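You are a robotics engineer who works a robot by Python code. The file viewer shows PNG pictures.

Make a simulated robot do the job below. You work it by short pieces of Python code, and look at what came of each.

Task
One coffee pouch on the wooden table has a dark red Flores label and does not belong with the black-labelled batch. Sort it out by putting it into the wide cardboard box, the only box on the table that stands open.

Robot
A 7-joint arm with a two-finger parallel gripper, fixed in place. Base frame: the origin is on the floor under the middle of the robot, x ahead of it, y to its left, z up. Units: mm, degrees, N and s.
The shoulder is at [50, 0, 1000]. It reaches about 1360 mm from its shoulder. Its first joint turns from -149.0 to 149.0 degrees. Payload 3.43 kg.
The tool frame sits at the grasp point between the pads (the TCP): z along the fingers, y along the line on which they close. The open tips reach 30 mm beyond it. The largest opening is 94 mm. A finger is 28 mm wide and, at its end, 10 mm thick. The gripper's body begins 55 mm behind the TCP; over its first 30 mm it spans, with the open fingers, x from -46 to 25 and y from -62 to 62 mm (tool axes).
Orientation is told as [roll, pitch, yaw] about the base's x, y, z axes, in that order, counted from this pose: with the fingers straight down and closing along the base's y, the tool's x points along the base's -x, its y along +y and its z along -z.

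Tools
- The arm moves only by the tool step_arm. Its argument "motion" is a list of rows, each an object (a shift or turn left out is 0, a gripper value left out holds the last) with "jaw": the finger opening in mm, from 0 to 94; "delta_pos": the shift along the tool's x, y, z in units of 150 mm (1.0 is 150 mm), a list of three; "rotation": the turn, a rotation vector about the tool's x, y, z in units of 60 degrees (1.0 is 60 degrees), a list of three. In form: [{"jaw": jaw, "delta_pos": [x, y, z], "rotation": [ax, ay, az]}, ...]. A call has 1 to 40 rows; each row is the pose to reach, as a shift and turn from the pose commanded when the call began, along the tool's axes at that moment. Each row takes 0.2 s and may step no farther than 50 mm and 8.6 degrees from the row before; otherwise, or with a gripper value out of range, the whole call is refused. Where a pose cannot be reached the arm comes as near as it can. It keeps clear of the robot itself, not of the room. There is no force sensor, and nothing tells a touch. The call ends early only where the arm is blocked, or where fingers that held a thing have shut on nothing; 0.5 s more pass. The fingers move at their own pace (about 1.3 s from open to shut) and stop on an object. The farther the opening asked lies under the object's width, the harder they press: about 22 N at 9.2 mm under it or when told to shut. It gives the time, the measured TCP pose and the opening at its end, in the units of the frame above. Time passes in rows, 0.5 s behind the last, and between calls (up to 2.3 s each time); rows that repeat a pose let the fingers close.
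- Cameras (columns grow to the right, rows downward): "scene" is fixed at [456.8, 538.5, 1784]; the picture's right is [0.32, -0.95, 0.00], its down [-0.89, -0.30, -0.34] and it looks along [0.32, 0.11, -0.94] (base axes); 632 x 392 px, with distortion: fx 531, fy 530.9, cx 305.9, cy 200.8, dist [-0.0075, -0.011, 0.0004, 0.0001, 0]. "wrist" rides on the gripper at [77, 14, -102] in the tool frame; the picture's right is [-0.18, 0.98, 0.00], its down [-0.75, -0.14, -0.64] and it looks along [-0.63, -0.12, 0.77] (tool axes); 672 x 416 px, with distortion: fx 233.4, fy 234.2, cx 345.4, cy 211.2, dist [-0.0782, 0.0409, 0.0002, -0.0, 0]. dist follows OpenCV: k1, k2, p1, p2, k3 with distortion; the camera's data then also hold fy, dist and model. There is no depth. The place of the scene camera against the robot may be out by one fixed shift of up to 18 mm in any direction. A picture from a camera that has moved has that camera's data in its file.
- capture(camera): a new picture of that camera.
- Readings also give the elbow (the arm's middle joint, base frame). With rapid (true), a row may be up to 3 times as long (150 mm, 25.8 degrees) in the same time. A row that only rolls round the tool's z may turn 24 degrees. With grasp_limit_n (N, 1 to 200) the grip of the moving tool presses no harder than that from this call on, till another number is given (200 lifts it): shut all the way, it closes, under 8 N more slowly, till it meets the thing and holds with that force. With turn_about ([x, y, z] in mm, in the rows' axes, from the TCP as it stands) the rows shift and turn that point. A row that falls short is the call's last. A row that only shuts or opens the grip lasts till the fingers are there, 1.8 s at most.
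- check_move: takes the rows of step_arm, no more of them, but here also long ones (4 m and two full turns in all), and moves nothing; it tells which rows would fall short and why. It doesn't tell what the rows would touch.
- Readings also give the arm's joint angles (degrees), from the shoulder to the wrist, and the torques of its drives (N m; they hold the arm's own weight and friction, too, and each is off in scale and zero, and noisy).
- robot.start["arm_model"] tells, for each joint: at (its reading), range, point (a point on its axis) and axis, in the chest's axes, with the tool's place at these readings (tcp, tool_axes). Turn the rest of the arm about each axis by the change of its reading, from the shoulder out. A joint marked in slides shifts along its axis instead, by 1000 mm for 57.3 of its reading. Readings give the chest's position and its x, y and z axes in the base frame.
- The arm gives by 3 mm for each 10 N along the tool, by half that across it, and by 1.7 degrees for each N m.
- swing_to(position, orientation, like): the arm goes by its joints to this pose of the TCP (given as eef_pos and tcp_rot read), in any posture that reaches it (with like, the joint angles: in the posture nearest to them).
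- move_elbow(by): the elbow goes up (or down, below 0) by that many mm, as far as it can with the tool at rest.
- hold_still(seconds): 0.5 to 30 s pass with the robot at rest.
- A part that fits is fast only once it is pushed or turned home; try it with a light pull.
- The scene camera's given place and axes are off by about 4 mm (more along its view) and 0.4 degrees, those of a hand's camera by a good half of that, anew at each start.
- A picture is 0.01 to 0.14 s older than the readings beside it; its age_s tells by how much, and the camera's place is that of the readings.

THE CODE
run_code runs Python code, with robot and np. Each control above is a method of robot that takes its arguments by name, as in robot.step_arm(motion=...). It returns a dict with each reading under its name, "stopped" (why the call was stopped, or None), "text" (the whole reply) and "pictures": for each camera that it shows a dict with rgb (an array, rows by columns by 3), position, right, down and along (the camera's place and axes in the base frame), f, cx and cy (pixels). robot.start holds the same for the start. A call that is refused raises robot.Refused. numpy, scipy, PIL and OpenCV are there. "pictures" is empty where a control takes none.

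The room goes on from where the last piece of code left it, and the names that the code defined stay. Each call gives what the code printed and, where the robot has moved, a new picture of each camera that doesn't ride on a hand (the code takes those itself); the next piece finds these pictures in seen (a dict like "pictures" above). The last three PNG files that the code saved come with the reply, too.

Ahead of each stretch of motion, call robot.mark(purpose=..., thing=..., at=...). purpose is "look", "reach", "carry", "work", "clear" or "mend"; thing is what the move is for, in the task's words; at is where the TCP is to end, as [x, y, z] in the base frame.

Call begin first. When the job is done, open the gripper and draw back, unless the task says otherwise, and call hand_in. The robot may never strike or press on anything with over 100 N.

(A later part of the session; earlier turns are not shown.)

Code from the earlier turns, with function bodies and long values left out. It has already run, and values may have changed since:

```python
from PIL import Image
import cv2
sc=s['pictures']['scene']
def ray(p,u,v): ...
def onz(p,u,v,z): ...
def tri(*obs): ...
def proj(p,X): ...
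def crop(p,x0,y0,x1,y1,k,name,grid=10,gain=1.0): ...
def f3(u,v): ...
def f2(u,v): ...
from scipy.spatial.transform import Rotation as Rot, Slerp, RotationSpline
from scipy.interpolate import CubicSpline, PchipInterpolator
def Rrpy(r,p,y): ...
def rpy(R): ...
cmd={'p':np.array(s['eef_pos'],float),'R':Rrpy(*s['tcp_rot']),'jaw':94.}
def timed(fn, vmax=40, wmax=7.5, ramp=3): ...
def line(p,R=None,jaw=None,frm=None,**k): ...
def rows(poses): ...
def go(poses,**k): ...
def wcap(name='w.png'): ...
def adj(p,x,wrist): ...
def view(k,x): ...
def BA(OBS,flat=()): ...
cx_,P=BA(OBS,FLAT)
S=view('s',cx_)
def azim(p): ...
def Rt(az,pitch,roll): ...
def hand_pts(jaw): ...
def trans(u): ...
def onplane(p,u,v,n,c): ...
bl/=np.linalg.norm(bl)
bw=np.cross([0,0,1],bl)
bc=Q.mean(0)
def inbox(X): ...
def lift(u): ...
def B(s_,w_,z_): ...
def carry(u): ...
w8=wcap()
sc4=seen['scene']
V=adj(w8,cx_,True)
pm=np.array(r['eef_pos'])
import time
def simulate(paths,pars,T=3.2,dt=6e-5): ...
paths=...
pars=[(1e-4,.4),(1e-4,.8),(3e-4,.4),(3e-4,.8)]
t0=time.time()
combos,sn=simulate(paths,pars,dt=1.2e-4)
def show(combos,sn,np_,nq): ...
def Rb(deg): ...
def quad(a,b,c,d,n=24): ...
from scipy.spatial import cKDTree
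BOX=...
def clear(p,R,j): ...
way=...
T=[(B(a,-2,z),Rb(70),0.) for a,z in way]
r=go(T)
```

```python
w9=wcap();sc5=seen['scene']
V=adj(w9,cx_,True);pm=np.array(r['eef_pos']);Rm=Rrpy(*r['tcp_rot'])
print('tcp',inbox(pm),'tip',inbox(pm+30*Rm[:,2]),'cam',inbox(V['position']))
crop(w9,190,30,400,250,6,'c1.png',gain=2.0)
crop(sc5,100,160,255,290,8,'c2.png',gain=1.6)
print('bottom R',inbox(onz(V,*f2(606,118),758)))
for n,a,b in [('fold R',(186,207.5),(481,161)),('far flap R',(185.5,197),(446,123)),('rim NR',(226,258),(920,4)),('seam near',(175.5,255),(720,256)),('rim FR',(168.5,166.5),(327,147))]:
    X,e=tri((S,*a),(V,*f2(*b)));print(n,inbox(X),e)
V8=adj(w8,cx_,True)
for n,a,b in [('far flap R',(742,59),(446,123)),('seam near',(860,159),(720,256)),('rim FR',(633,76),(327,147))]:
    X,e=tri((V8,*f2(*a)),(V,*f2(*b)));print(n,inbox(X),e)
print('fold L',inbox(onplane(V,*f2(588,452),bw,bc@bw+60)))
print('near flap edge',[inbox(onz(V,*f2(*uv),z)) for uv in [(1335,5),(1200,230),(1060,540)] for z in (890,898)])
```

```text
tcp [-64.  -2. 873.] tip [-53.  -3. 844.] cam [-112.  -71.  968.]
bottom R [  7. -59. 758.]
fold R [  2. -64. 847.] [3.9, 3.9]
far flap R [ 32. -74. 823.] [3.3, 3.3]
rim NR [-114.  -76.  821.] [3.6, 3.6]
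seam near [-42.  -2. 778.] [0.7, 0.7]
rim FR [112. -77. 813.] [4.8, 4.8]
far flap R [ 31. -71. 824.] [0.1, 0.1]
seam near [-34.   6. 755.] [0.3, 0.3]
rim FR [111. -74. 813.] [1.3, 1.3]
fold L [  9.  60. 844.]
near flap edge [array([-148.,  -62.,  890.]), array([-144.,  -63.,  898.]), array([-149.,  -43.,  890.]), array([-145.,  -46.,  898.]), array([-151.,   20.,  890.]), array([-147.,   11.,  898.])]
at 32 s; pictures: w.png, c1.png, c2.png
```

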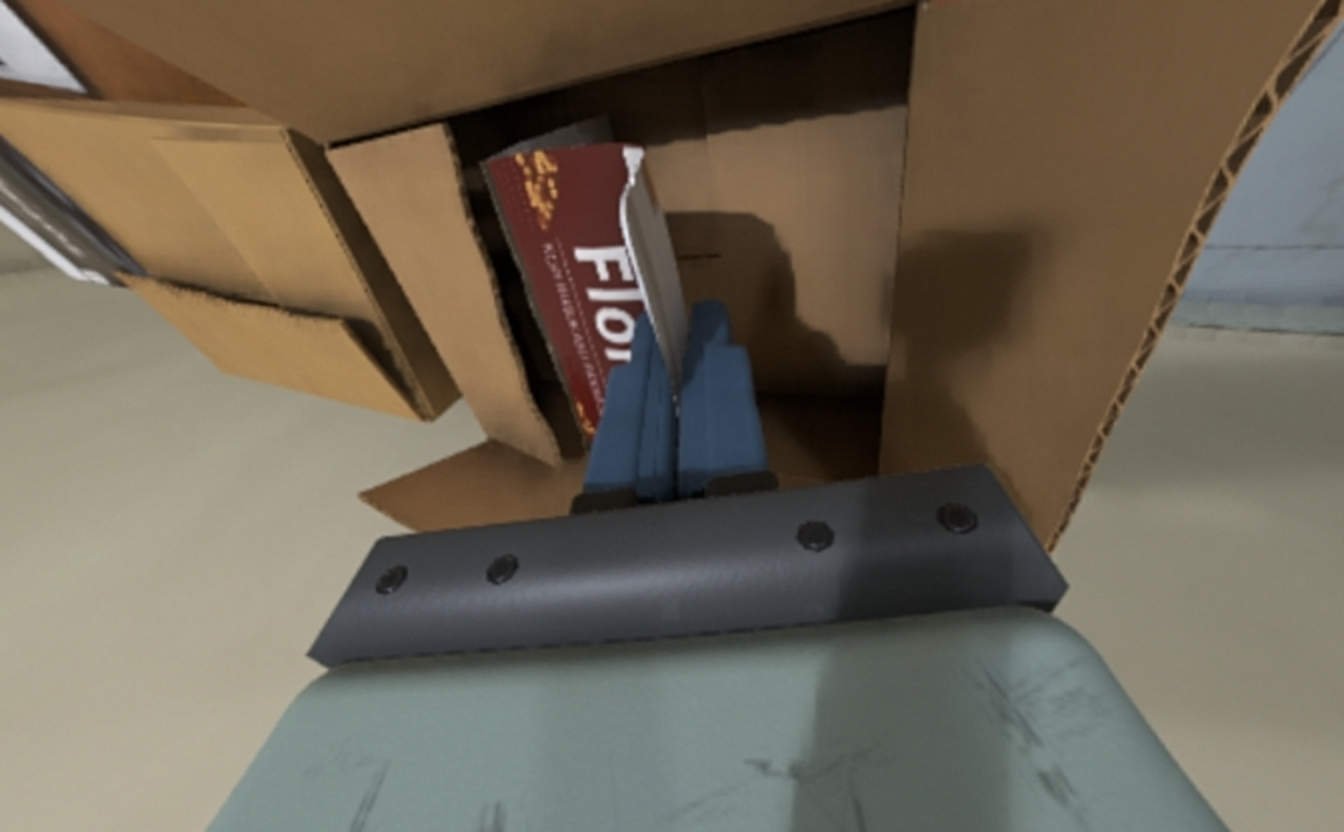

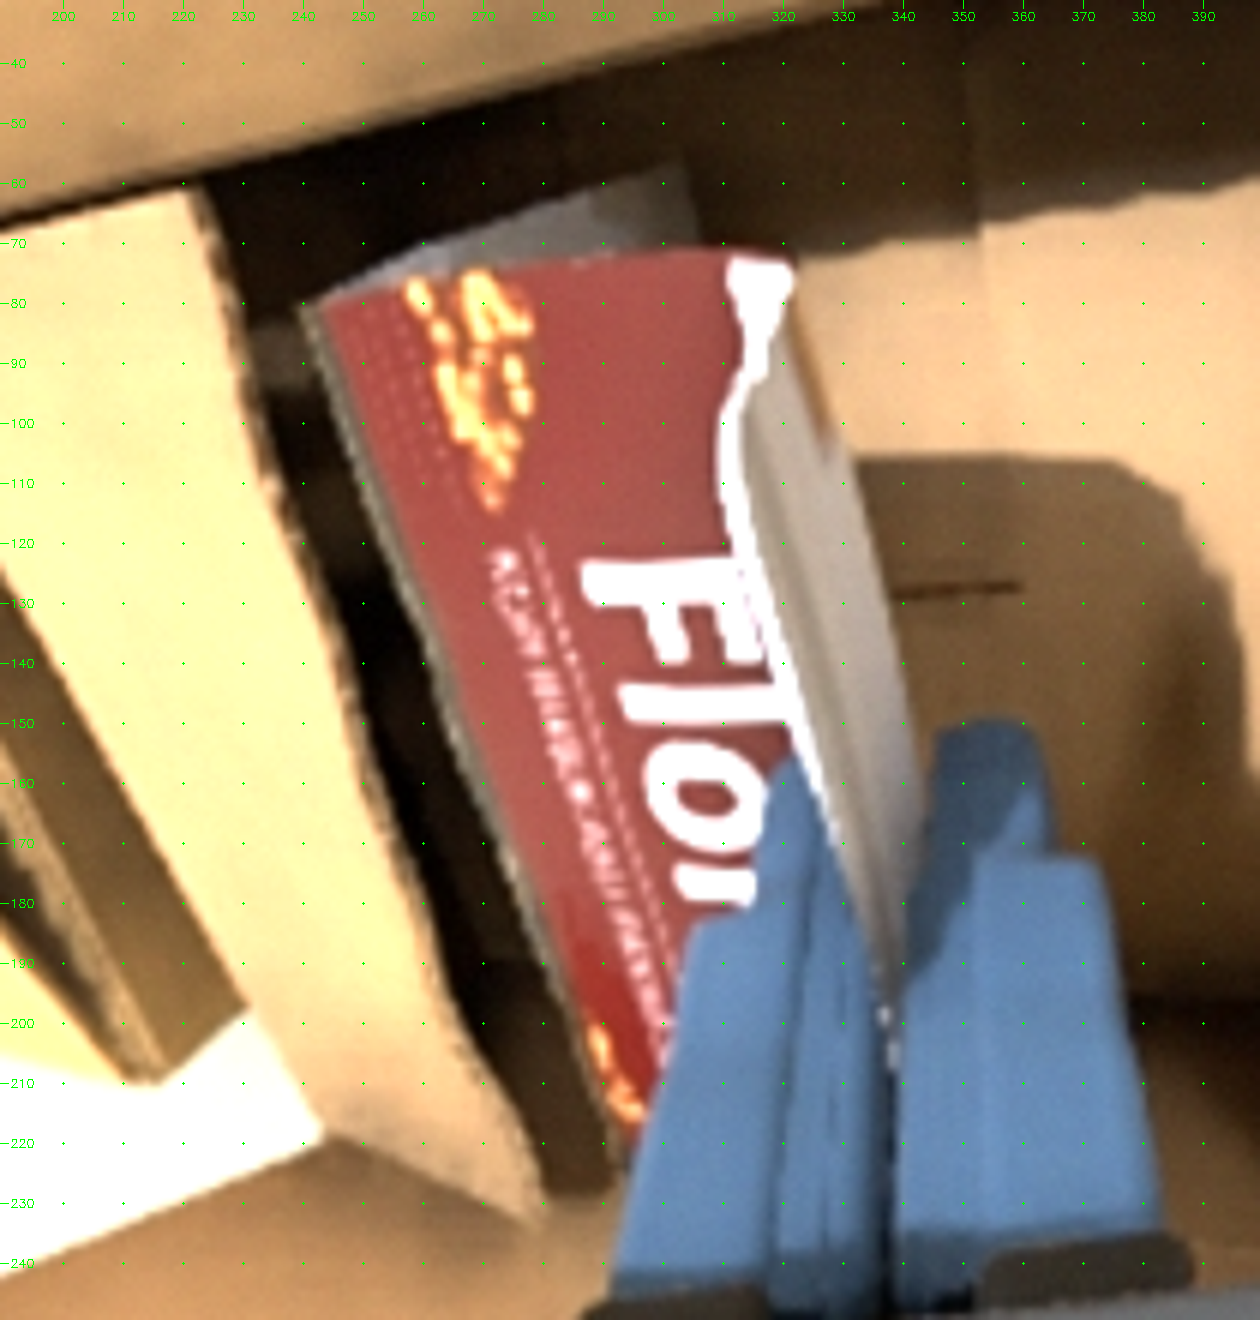

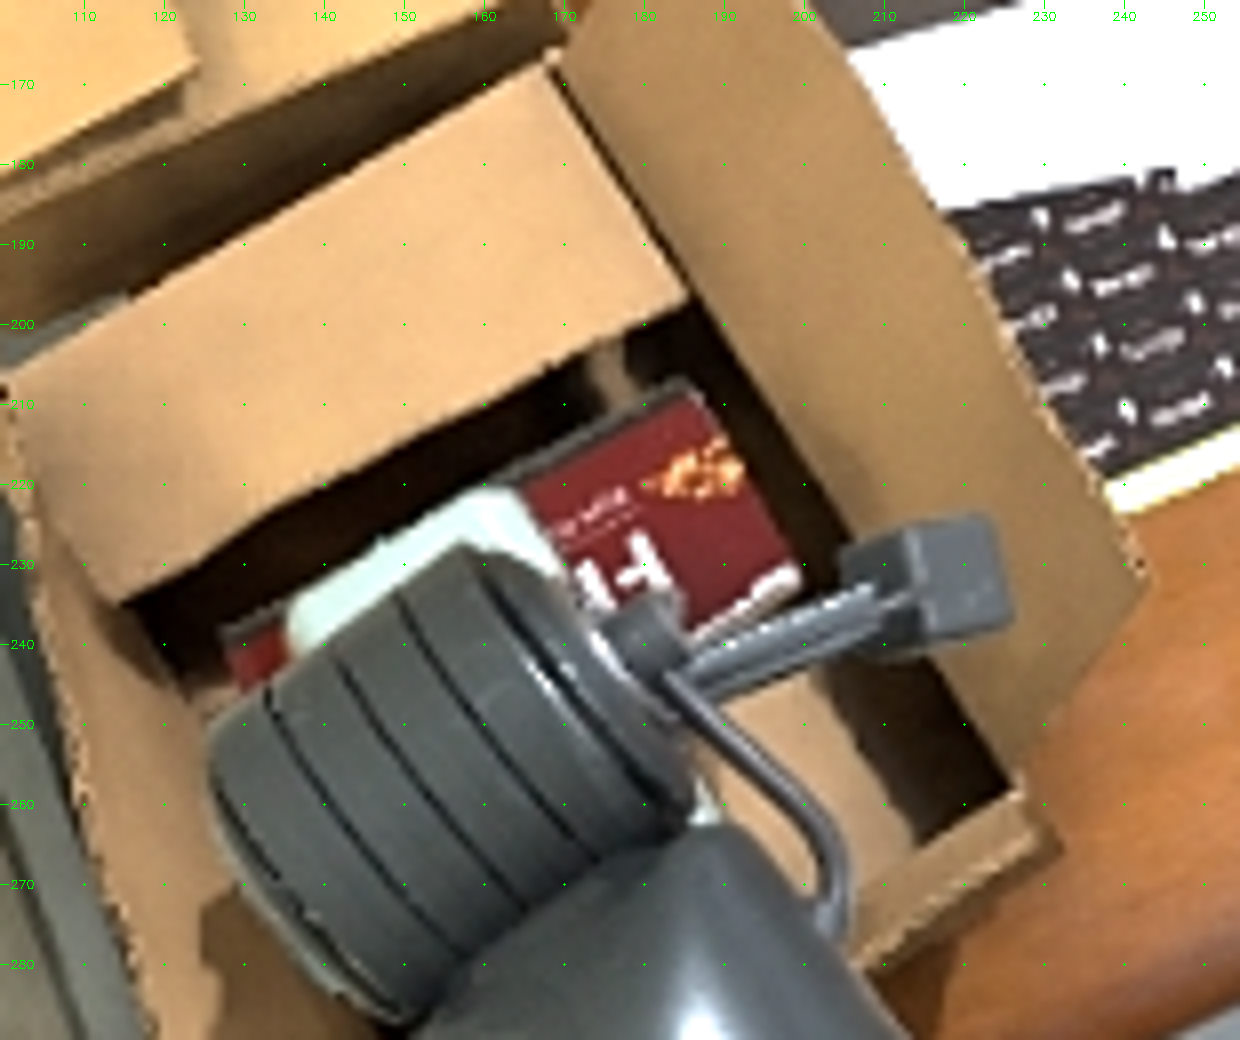

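```python
def tippath(wps,w_=-1):
    f=PchipInterpolator(np.linspace(0,1,len(wps)),np.array(wps,float))
    def fn(u):
        a,z,deg,j=f(min(u,1));R=Rb(deg)
        p=B(a-30*np.cos(np.radians(deg)),w_,z+30*np.sin(np.radians(deg)))
        return p,R,float(max(j,0))
    return fn
T=timed(tippath([(-52.7,846.8,70,0),(-72,838,85,0),(-83,812,98,0),(-85,780,105,0)]),vmax=10,wmax=5,ramp=2)
print([clear(p-[0,0,2.4],R,j) for p,R,j in T])
ck=robot.check_move(motion=rows(T))['text'];print(ck)
assert 'every row' in ck and min(clear(p-[0,0,2.4],R,j) for p,R,j in T)>=6
robot.mark(purpose='carry',thing='Flores coffee pouch into the wide open cardboard box',at=T[-1][0].round(1).tolist())
r=go(T)
w10=wcap()
```

```text
[11, 13, 16, 18, 17, 16, 14, 13, 13, 12, 12]
every row is in reach
11 rows; t: 34.7
eef_pos: [601.8, 841.0, 809.0]
tcp_rot: [14.9, 1.9, 143.9]
grip_width: 5.5
joint angles: [-56.9, 90.0, 16.0, 16.0, -1.0, -105.0, -86.7]
joint torques: [2.1, 26.77, 1.83, 1.38, -0.48, -0.63, -0.08]
elbow: [575.6, 799.0, 1004.6]
joints allow a turn about the tool's z of: [250.0, -80.0]
chest position: [-1.3, -0.9, 1000.4]
chest axes: [[1.0, 0.0, 0.0], [0.0, 1.0, 0.0], [0.0, 0.0, 1.0]]
cmd [601.9 841.7 809. ] [ 15.    1.9 143.6] stopped None
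at 35 s; pictures: scene, w.png
```

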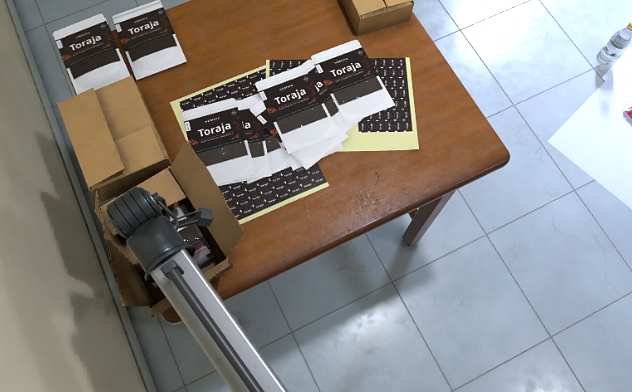

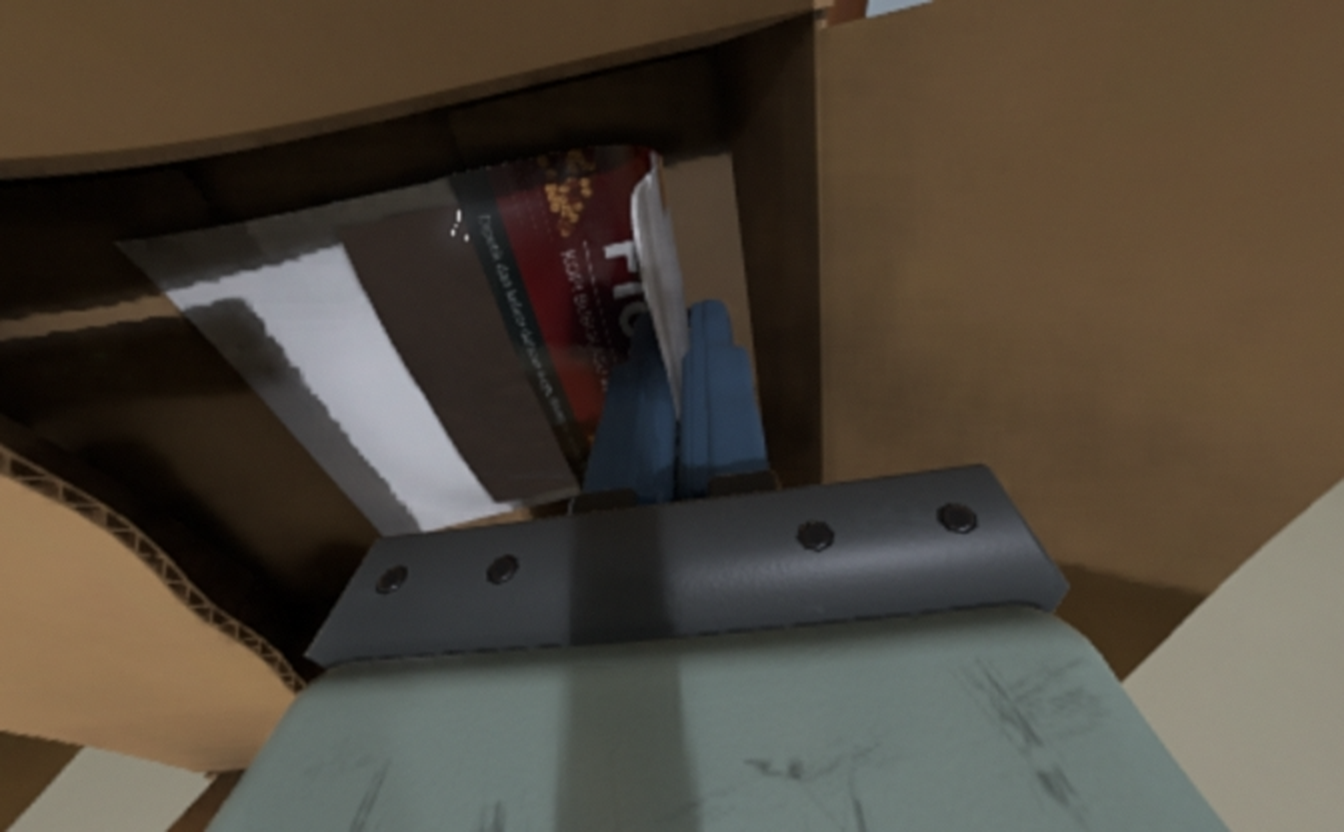

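```python
V=adj(w10,cx_,True)
for n,uv,z in [('bottom R',(115,241),760),('bottom edge',(380,532),760),('band R',(449,175),760),('near wall',(730,155),756),('near wall',(755,380),756),('right wall',(440,108),756),('far wall',(30,425),756)]:
    print(n,inbox(onz(V,*f2(*uv),z)))
for end in [(-42,776,85,0),(-42,776,80,0)]:
    T=timed(tippath([(-85,780,105,0),(-66,775,93,0),end]),vmax=9,wmax=5,ramp=2)
    print([clear(p-[0,0,1.5],R,j) for p,R,j in T])
crop(w10,0,0,450,380,3,'c1.png',grid=50,gain=2.5)
```

```text
bottom R [ 49. -62. 760.]
bottom edge [ 53.  53. 760.]
band R [-32. -60. 760.]
near wall [-113.  -47.  756.]
near wall [-112.   38.  756.]
right wall [-36. -75. 756.]
far wall [108. -22. 756.]
[10, 7, 5, 7, 10, 13]
[11, 8, 6, 5, 4, 4, 4]
at 35 s; pictures: c1.png
```

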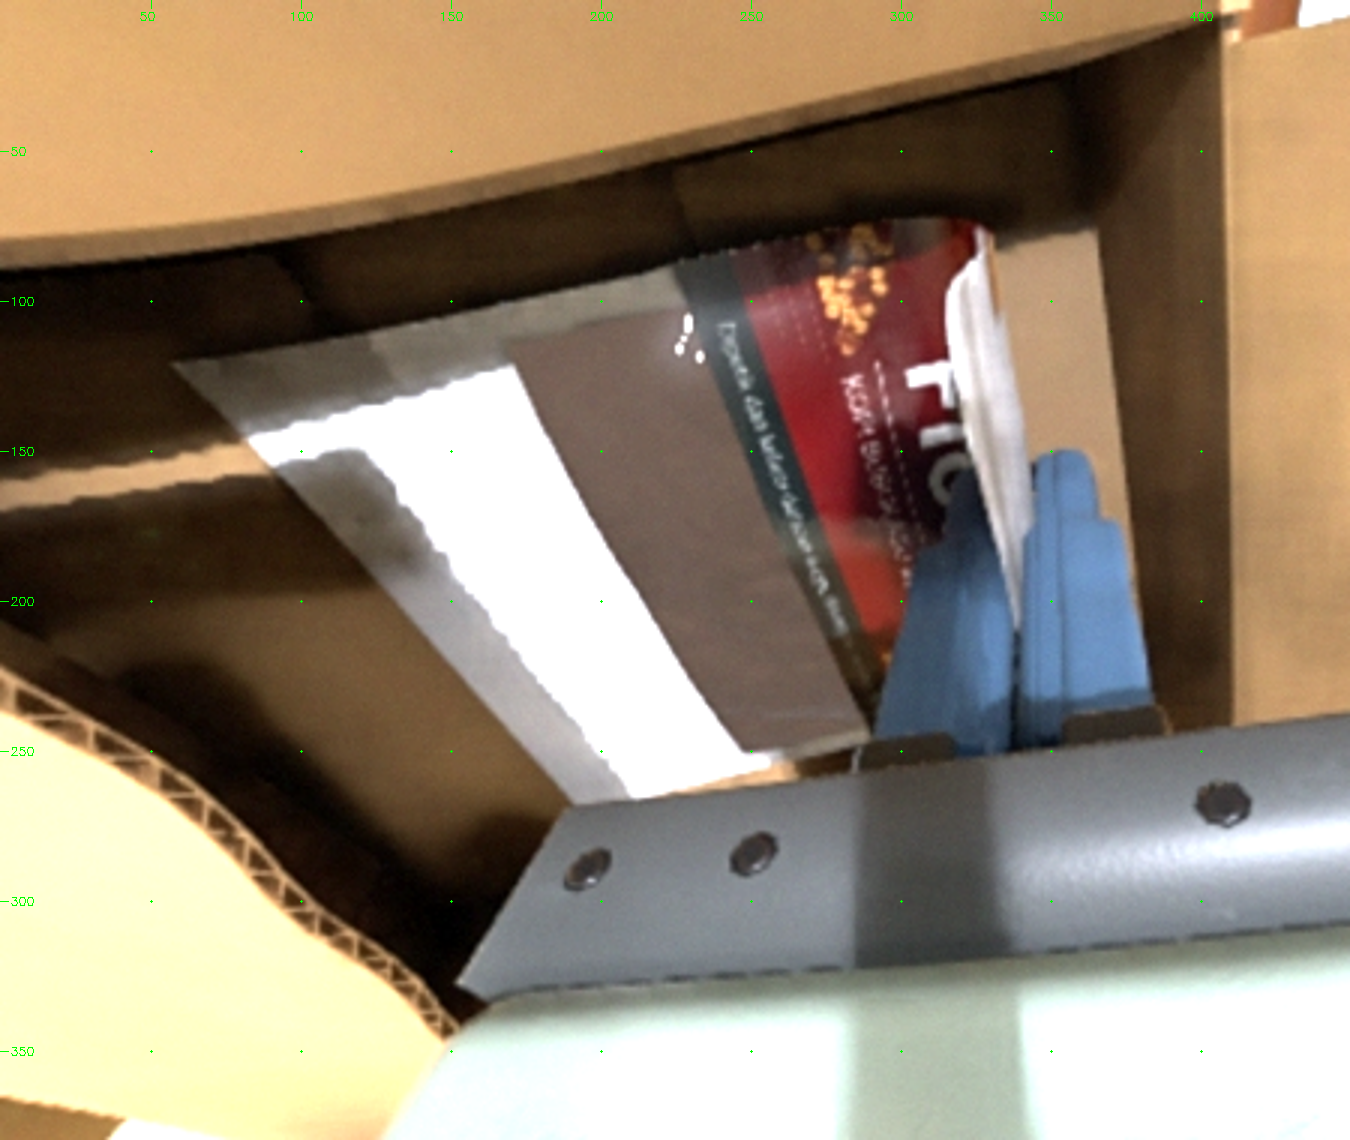

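```python
T=timed(tippath([(-85,780,105,0),(-65,775,95,0),(-45,775,85,0)]),vmax=8,wmax=5,ramp=2)
print([clear(p-[0,0,1.5],R,j) for p,R,j in T])
robot.mark(purpose='carry',thing='Flores coffee pouch into the wide open cardboard box',at=T[-1][0].round(1).tolist())
r=go(T)
w11=wcap()
```

```text
[12, 10, 10, 10, 10, 9]
6 rows; t: 36.3
eef_pos: [619.4, 864.6, 804.1]
tcp_rot: [-4.8, 2.2, 142.9]
grip_width: 5.5
joint angles: [-57.1, 90.1, 14.9, 14.9, -2.7, -85.4, -85.7]
joint torques: [2.29, 26.61, 2.08, 1.48, -0.55, -0.21, -0.14]
elbow: [543.2, 771.3, 1001.4]
joints allow a turn about the tool's z of: [250.0, -80.0]
chest position: [-1.3, -0.9, 1000.4]
chest axes: [[1.0, 0.0, 0.0], [0.0, 1.0, 0.0], [0.0, 0.0, 1.0]]
cmd [619.7 865.4 804.9] [ -5.    2.  142.9] stopped None
at 37 s; pictures: scene, w.png
```

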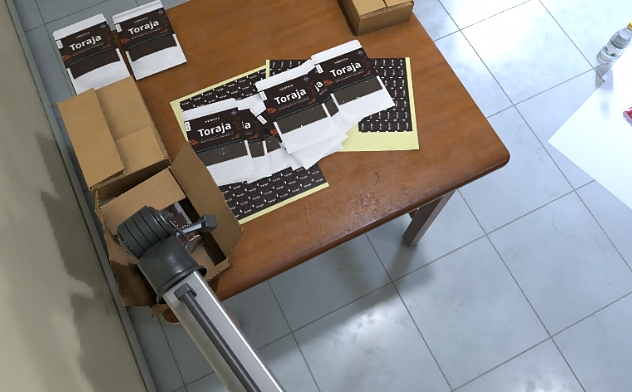

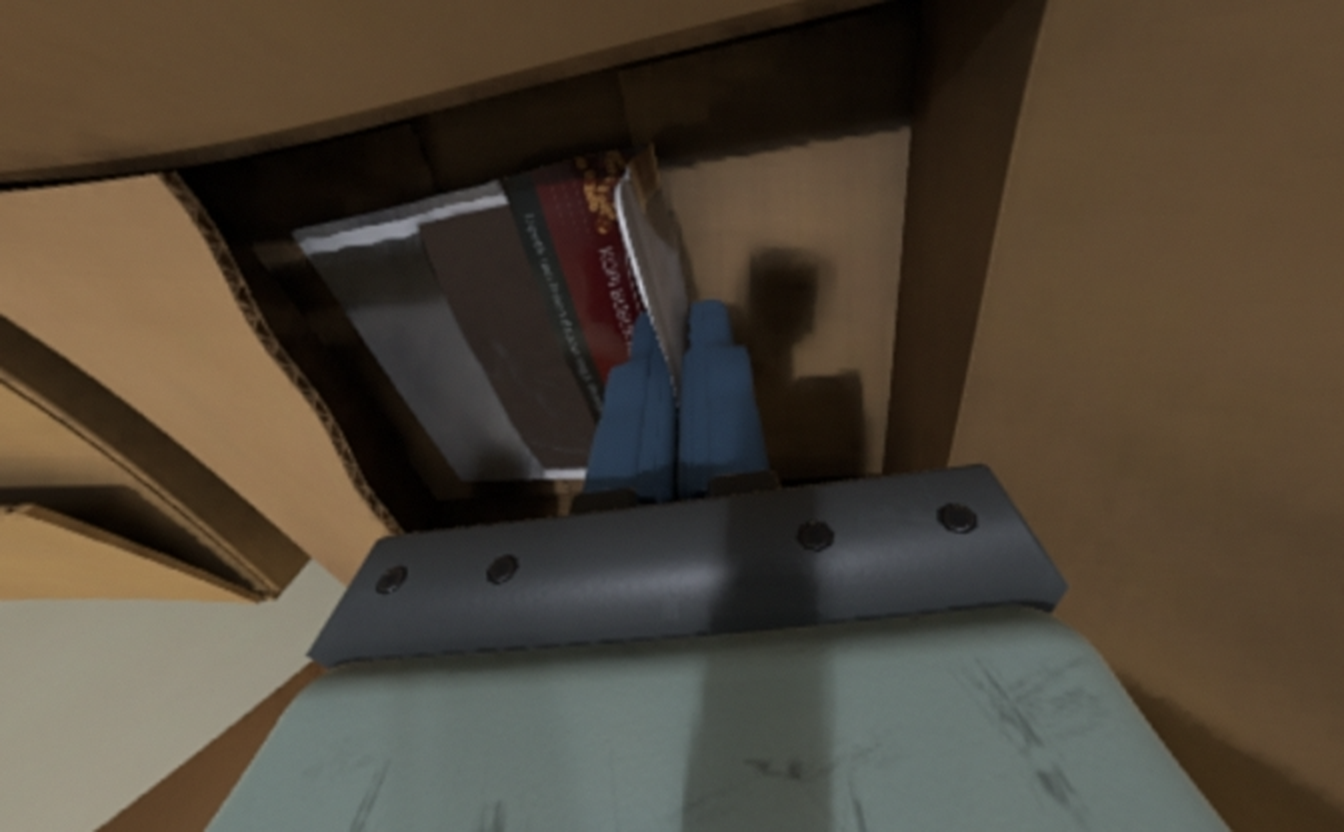

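```python
pA=cmd['p'].copy();RA=cmd['R'].copy();pB=B(-140,-150,1020)
c1=B(-46,-1,960);c2=B(-40,0,1020)
def out(u):
    p=(1-u)**3*pA+3*u*(1-u)**2*c1+3*u*u*(1-u)*c2+u**3*pB
    return p,RA,(60. if p[2]<900 else 94.)
T=[(pA,RA,60.)]+timed(out,vmax=30,ramp=5)
print([clear(p-[0,0,1.5],R,j) for p,R,j in T])
ck=robot.check_move(motion=rows(T))['text'];print(ck)
assert 'every row' in ck and min(clear(p-[0,0,1.5],R,j) for p,R,j in T)>=6
robot.mark(purpose='clear',thing='Flores coffee pouch',at=pB.round(1).tolist())
r=go(T)
w12=wcap()
```

```text
[9, 12, 16, 18, 26, 37, 34, 44, 53, 64, 72, 78, 84, 91, 99, 104, 105]
every row is in reach
17 rows; t: 41.3
eef_pos: [682.3, 700.9, 1018.9]
tcp_rot: [-4.8, 2.2, 142.9]
grip_width: 94.2
joint angles: [-48.3, 103.2, 13.0, 13.0, -1.9, -98.1, -95.0]
joint torques: [2.1, 24.19, 12.3, 8.28, -0.57, -0.22, -0.16]
elbow: [601.3, 622.0, 1193.2]
joints allow a turn about the tool's z of: [260.0, -70.0]
chest position: [-1.3, -0.9, 1000.4]
chest axes: [[1.0, 0.0, 0.0], [0.0, 1.0, 0.0], [0.0, 0.0, 1.0]]
cmd [ 683.3  702.  1020. ] [ -5.    2.  142.9] stopped None
at 41 s; pictures: scene, w.png
```

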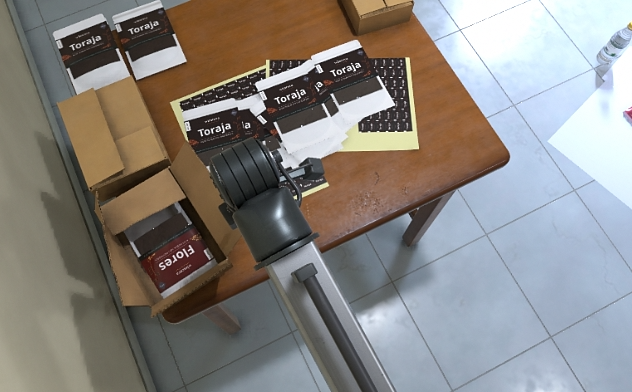

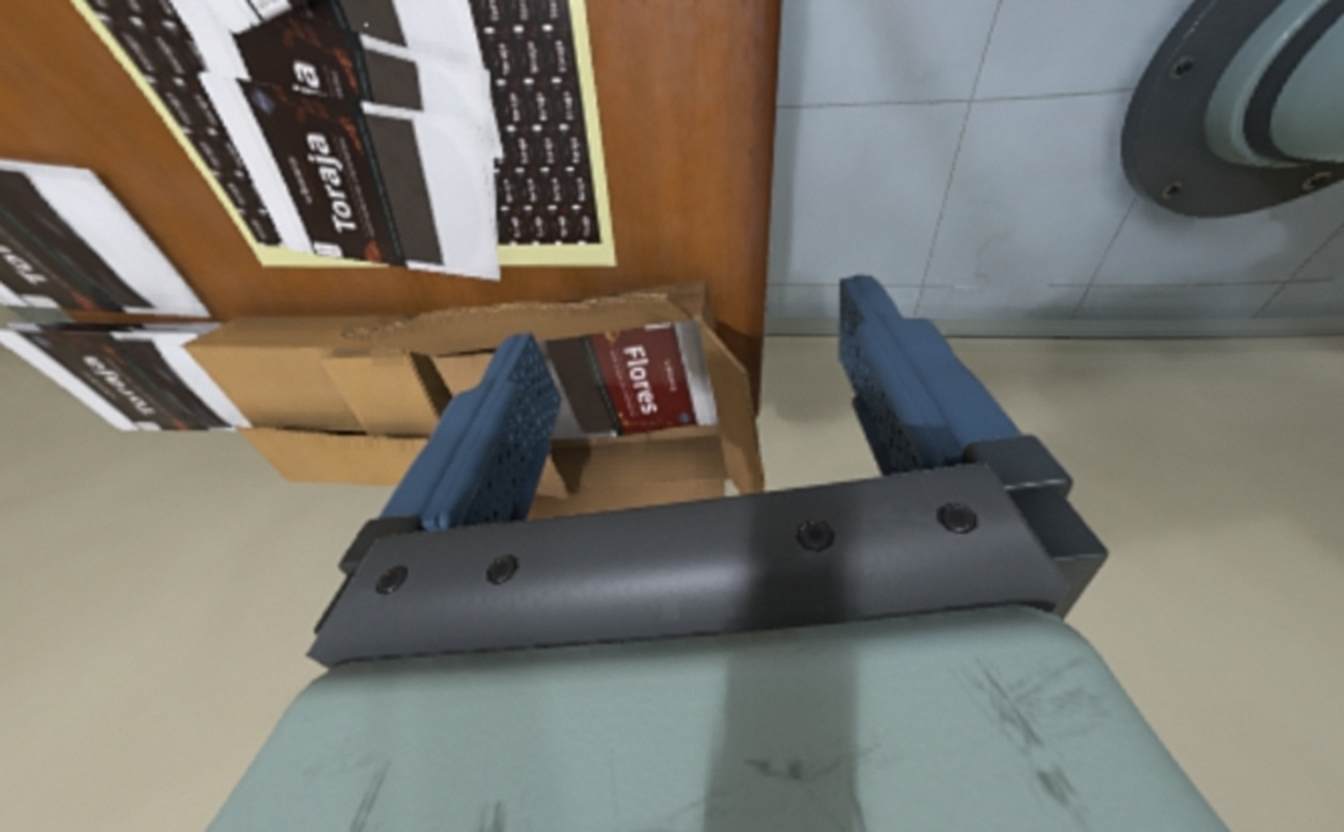

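```python
fin=robot.capture(camera='scene')['pictures']['scene']
Image.fromarray(np.hstack([sc['rgb'][:340,40:520],fin['rgb'][:340,40:520]])).resize((1920,680),Image.LANCZOS).save('cmp.png')
crop(fin,80,130,255,330,6,'c1.png',gain=1.3)
```

```text
at 41 s; pictures: cmp.png, c1.png
```

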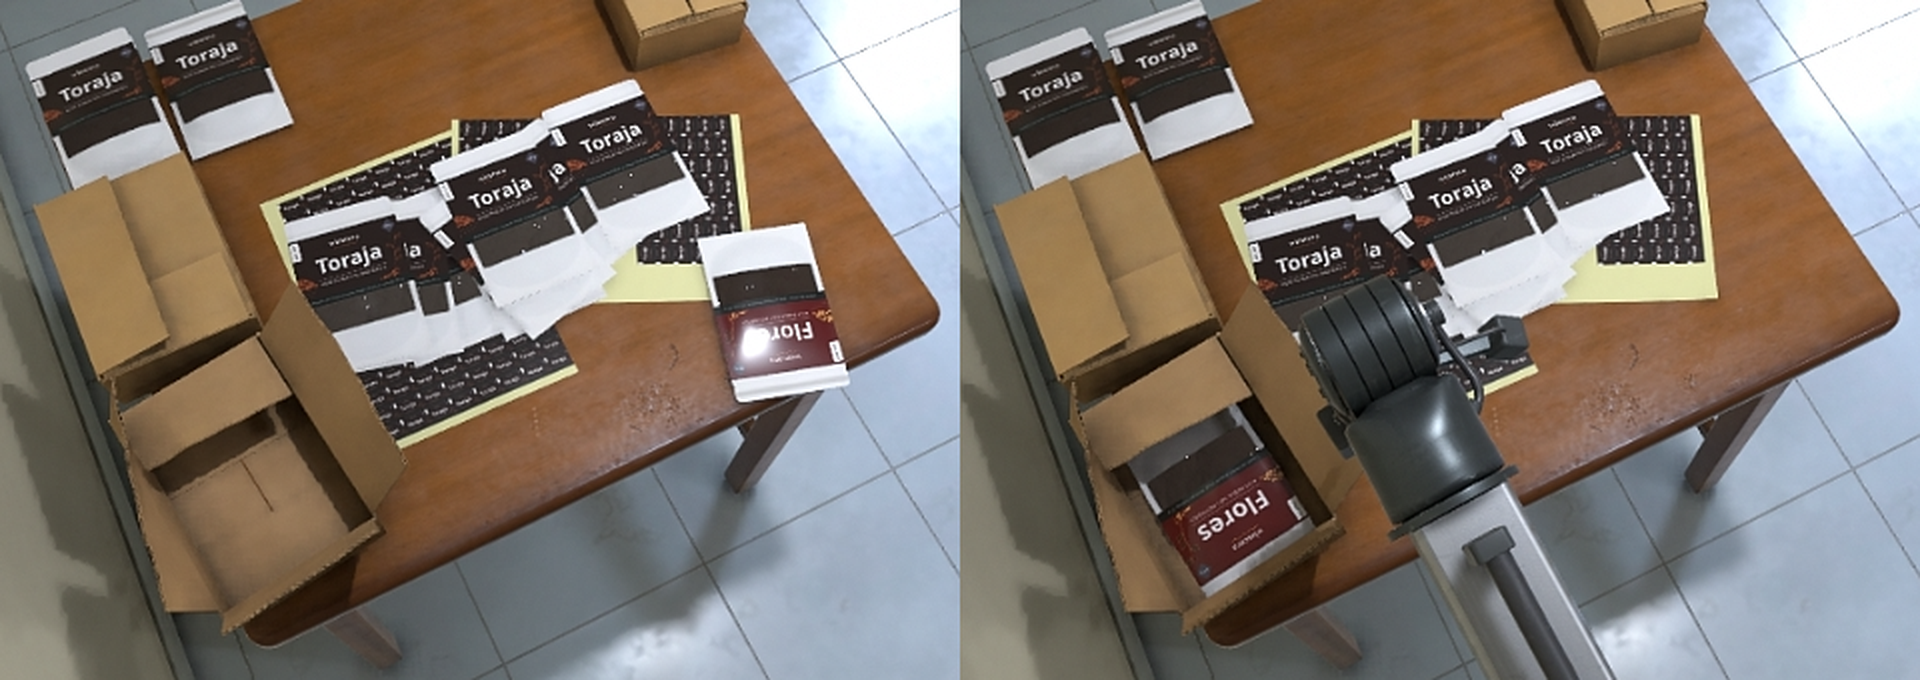

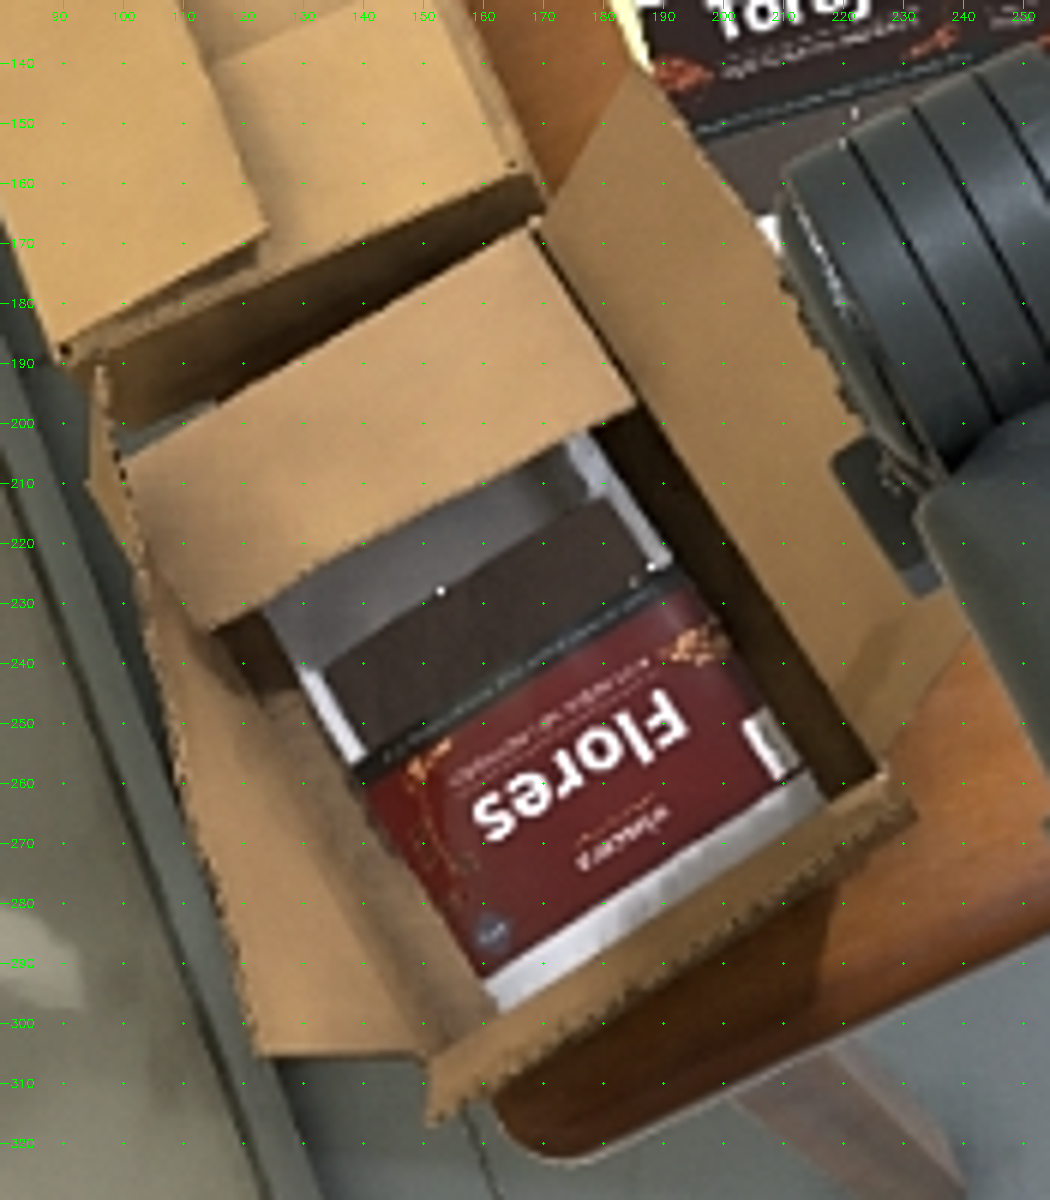

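Request:
hand_in()

```text
Handed in.
```

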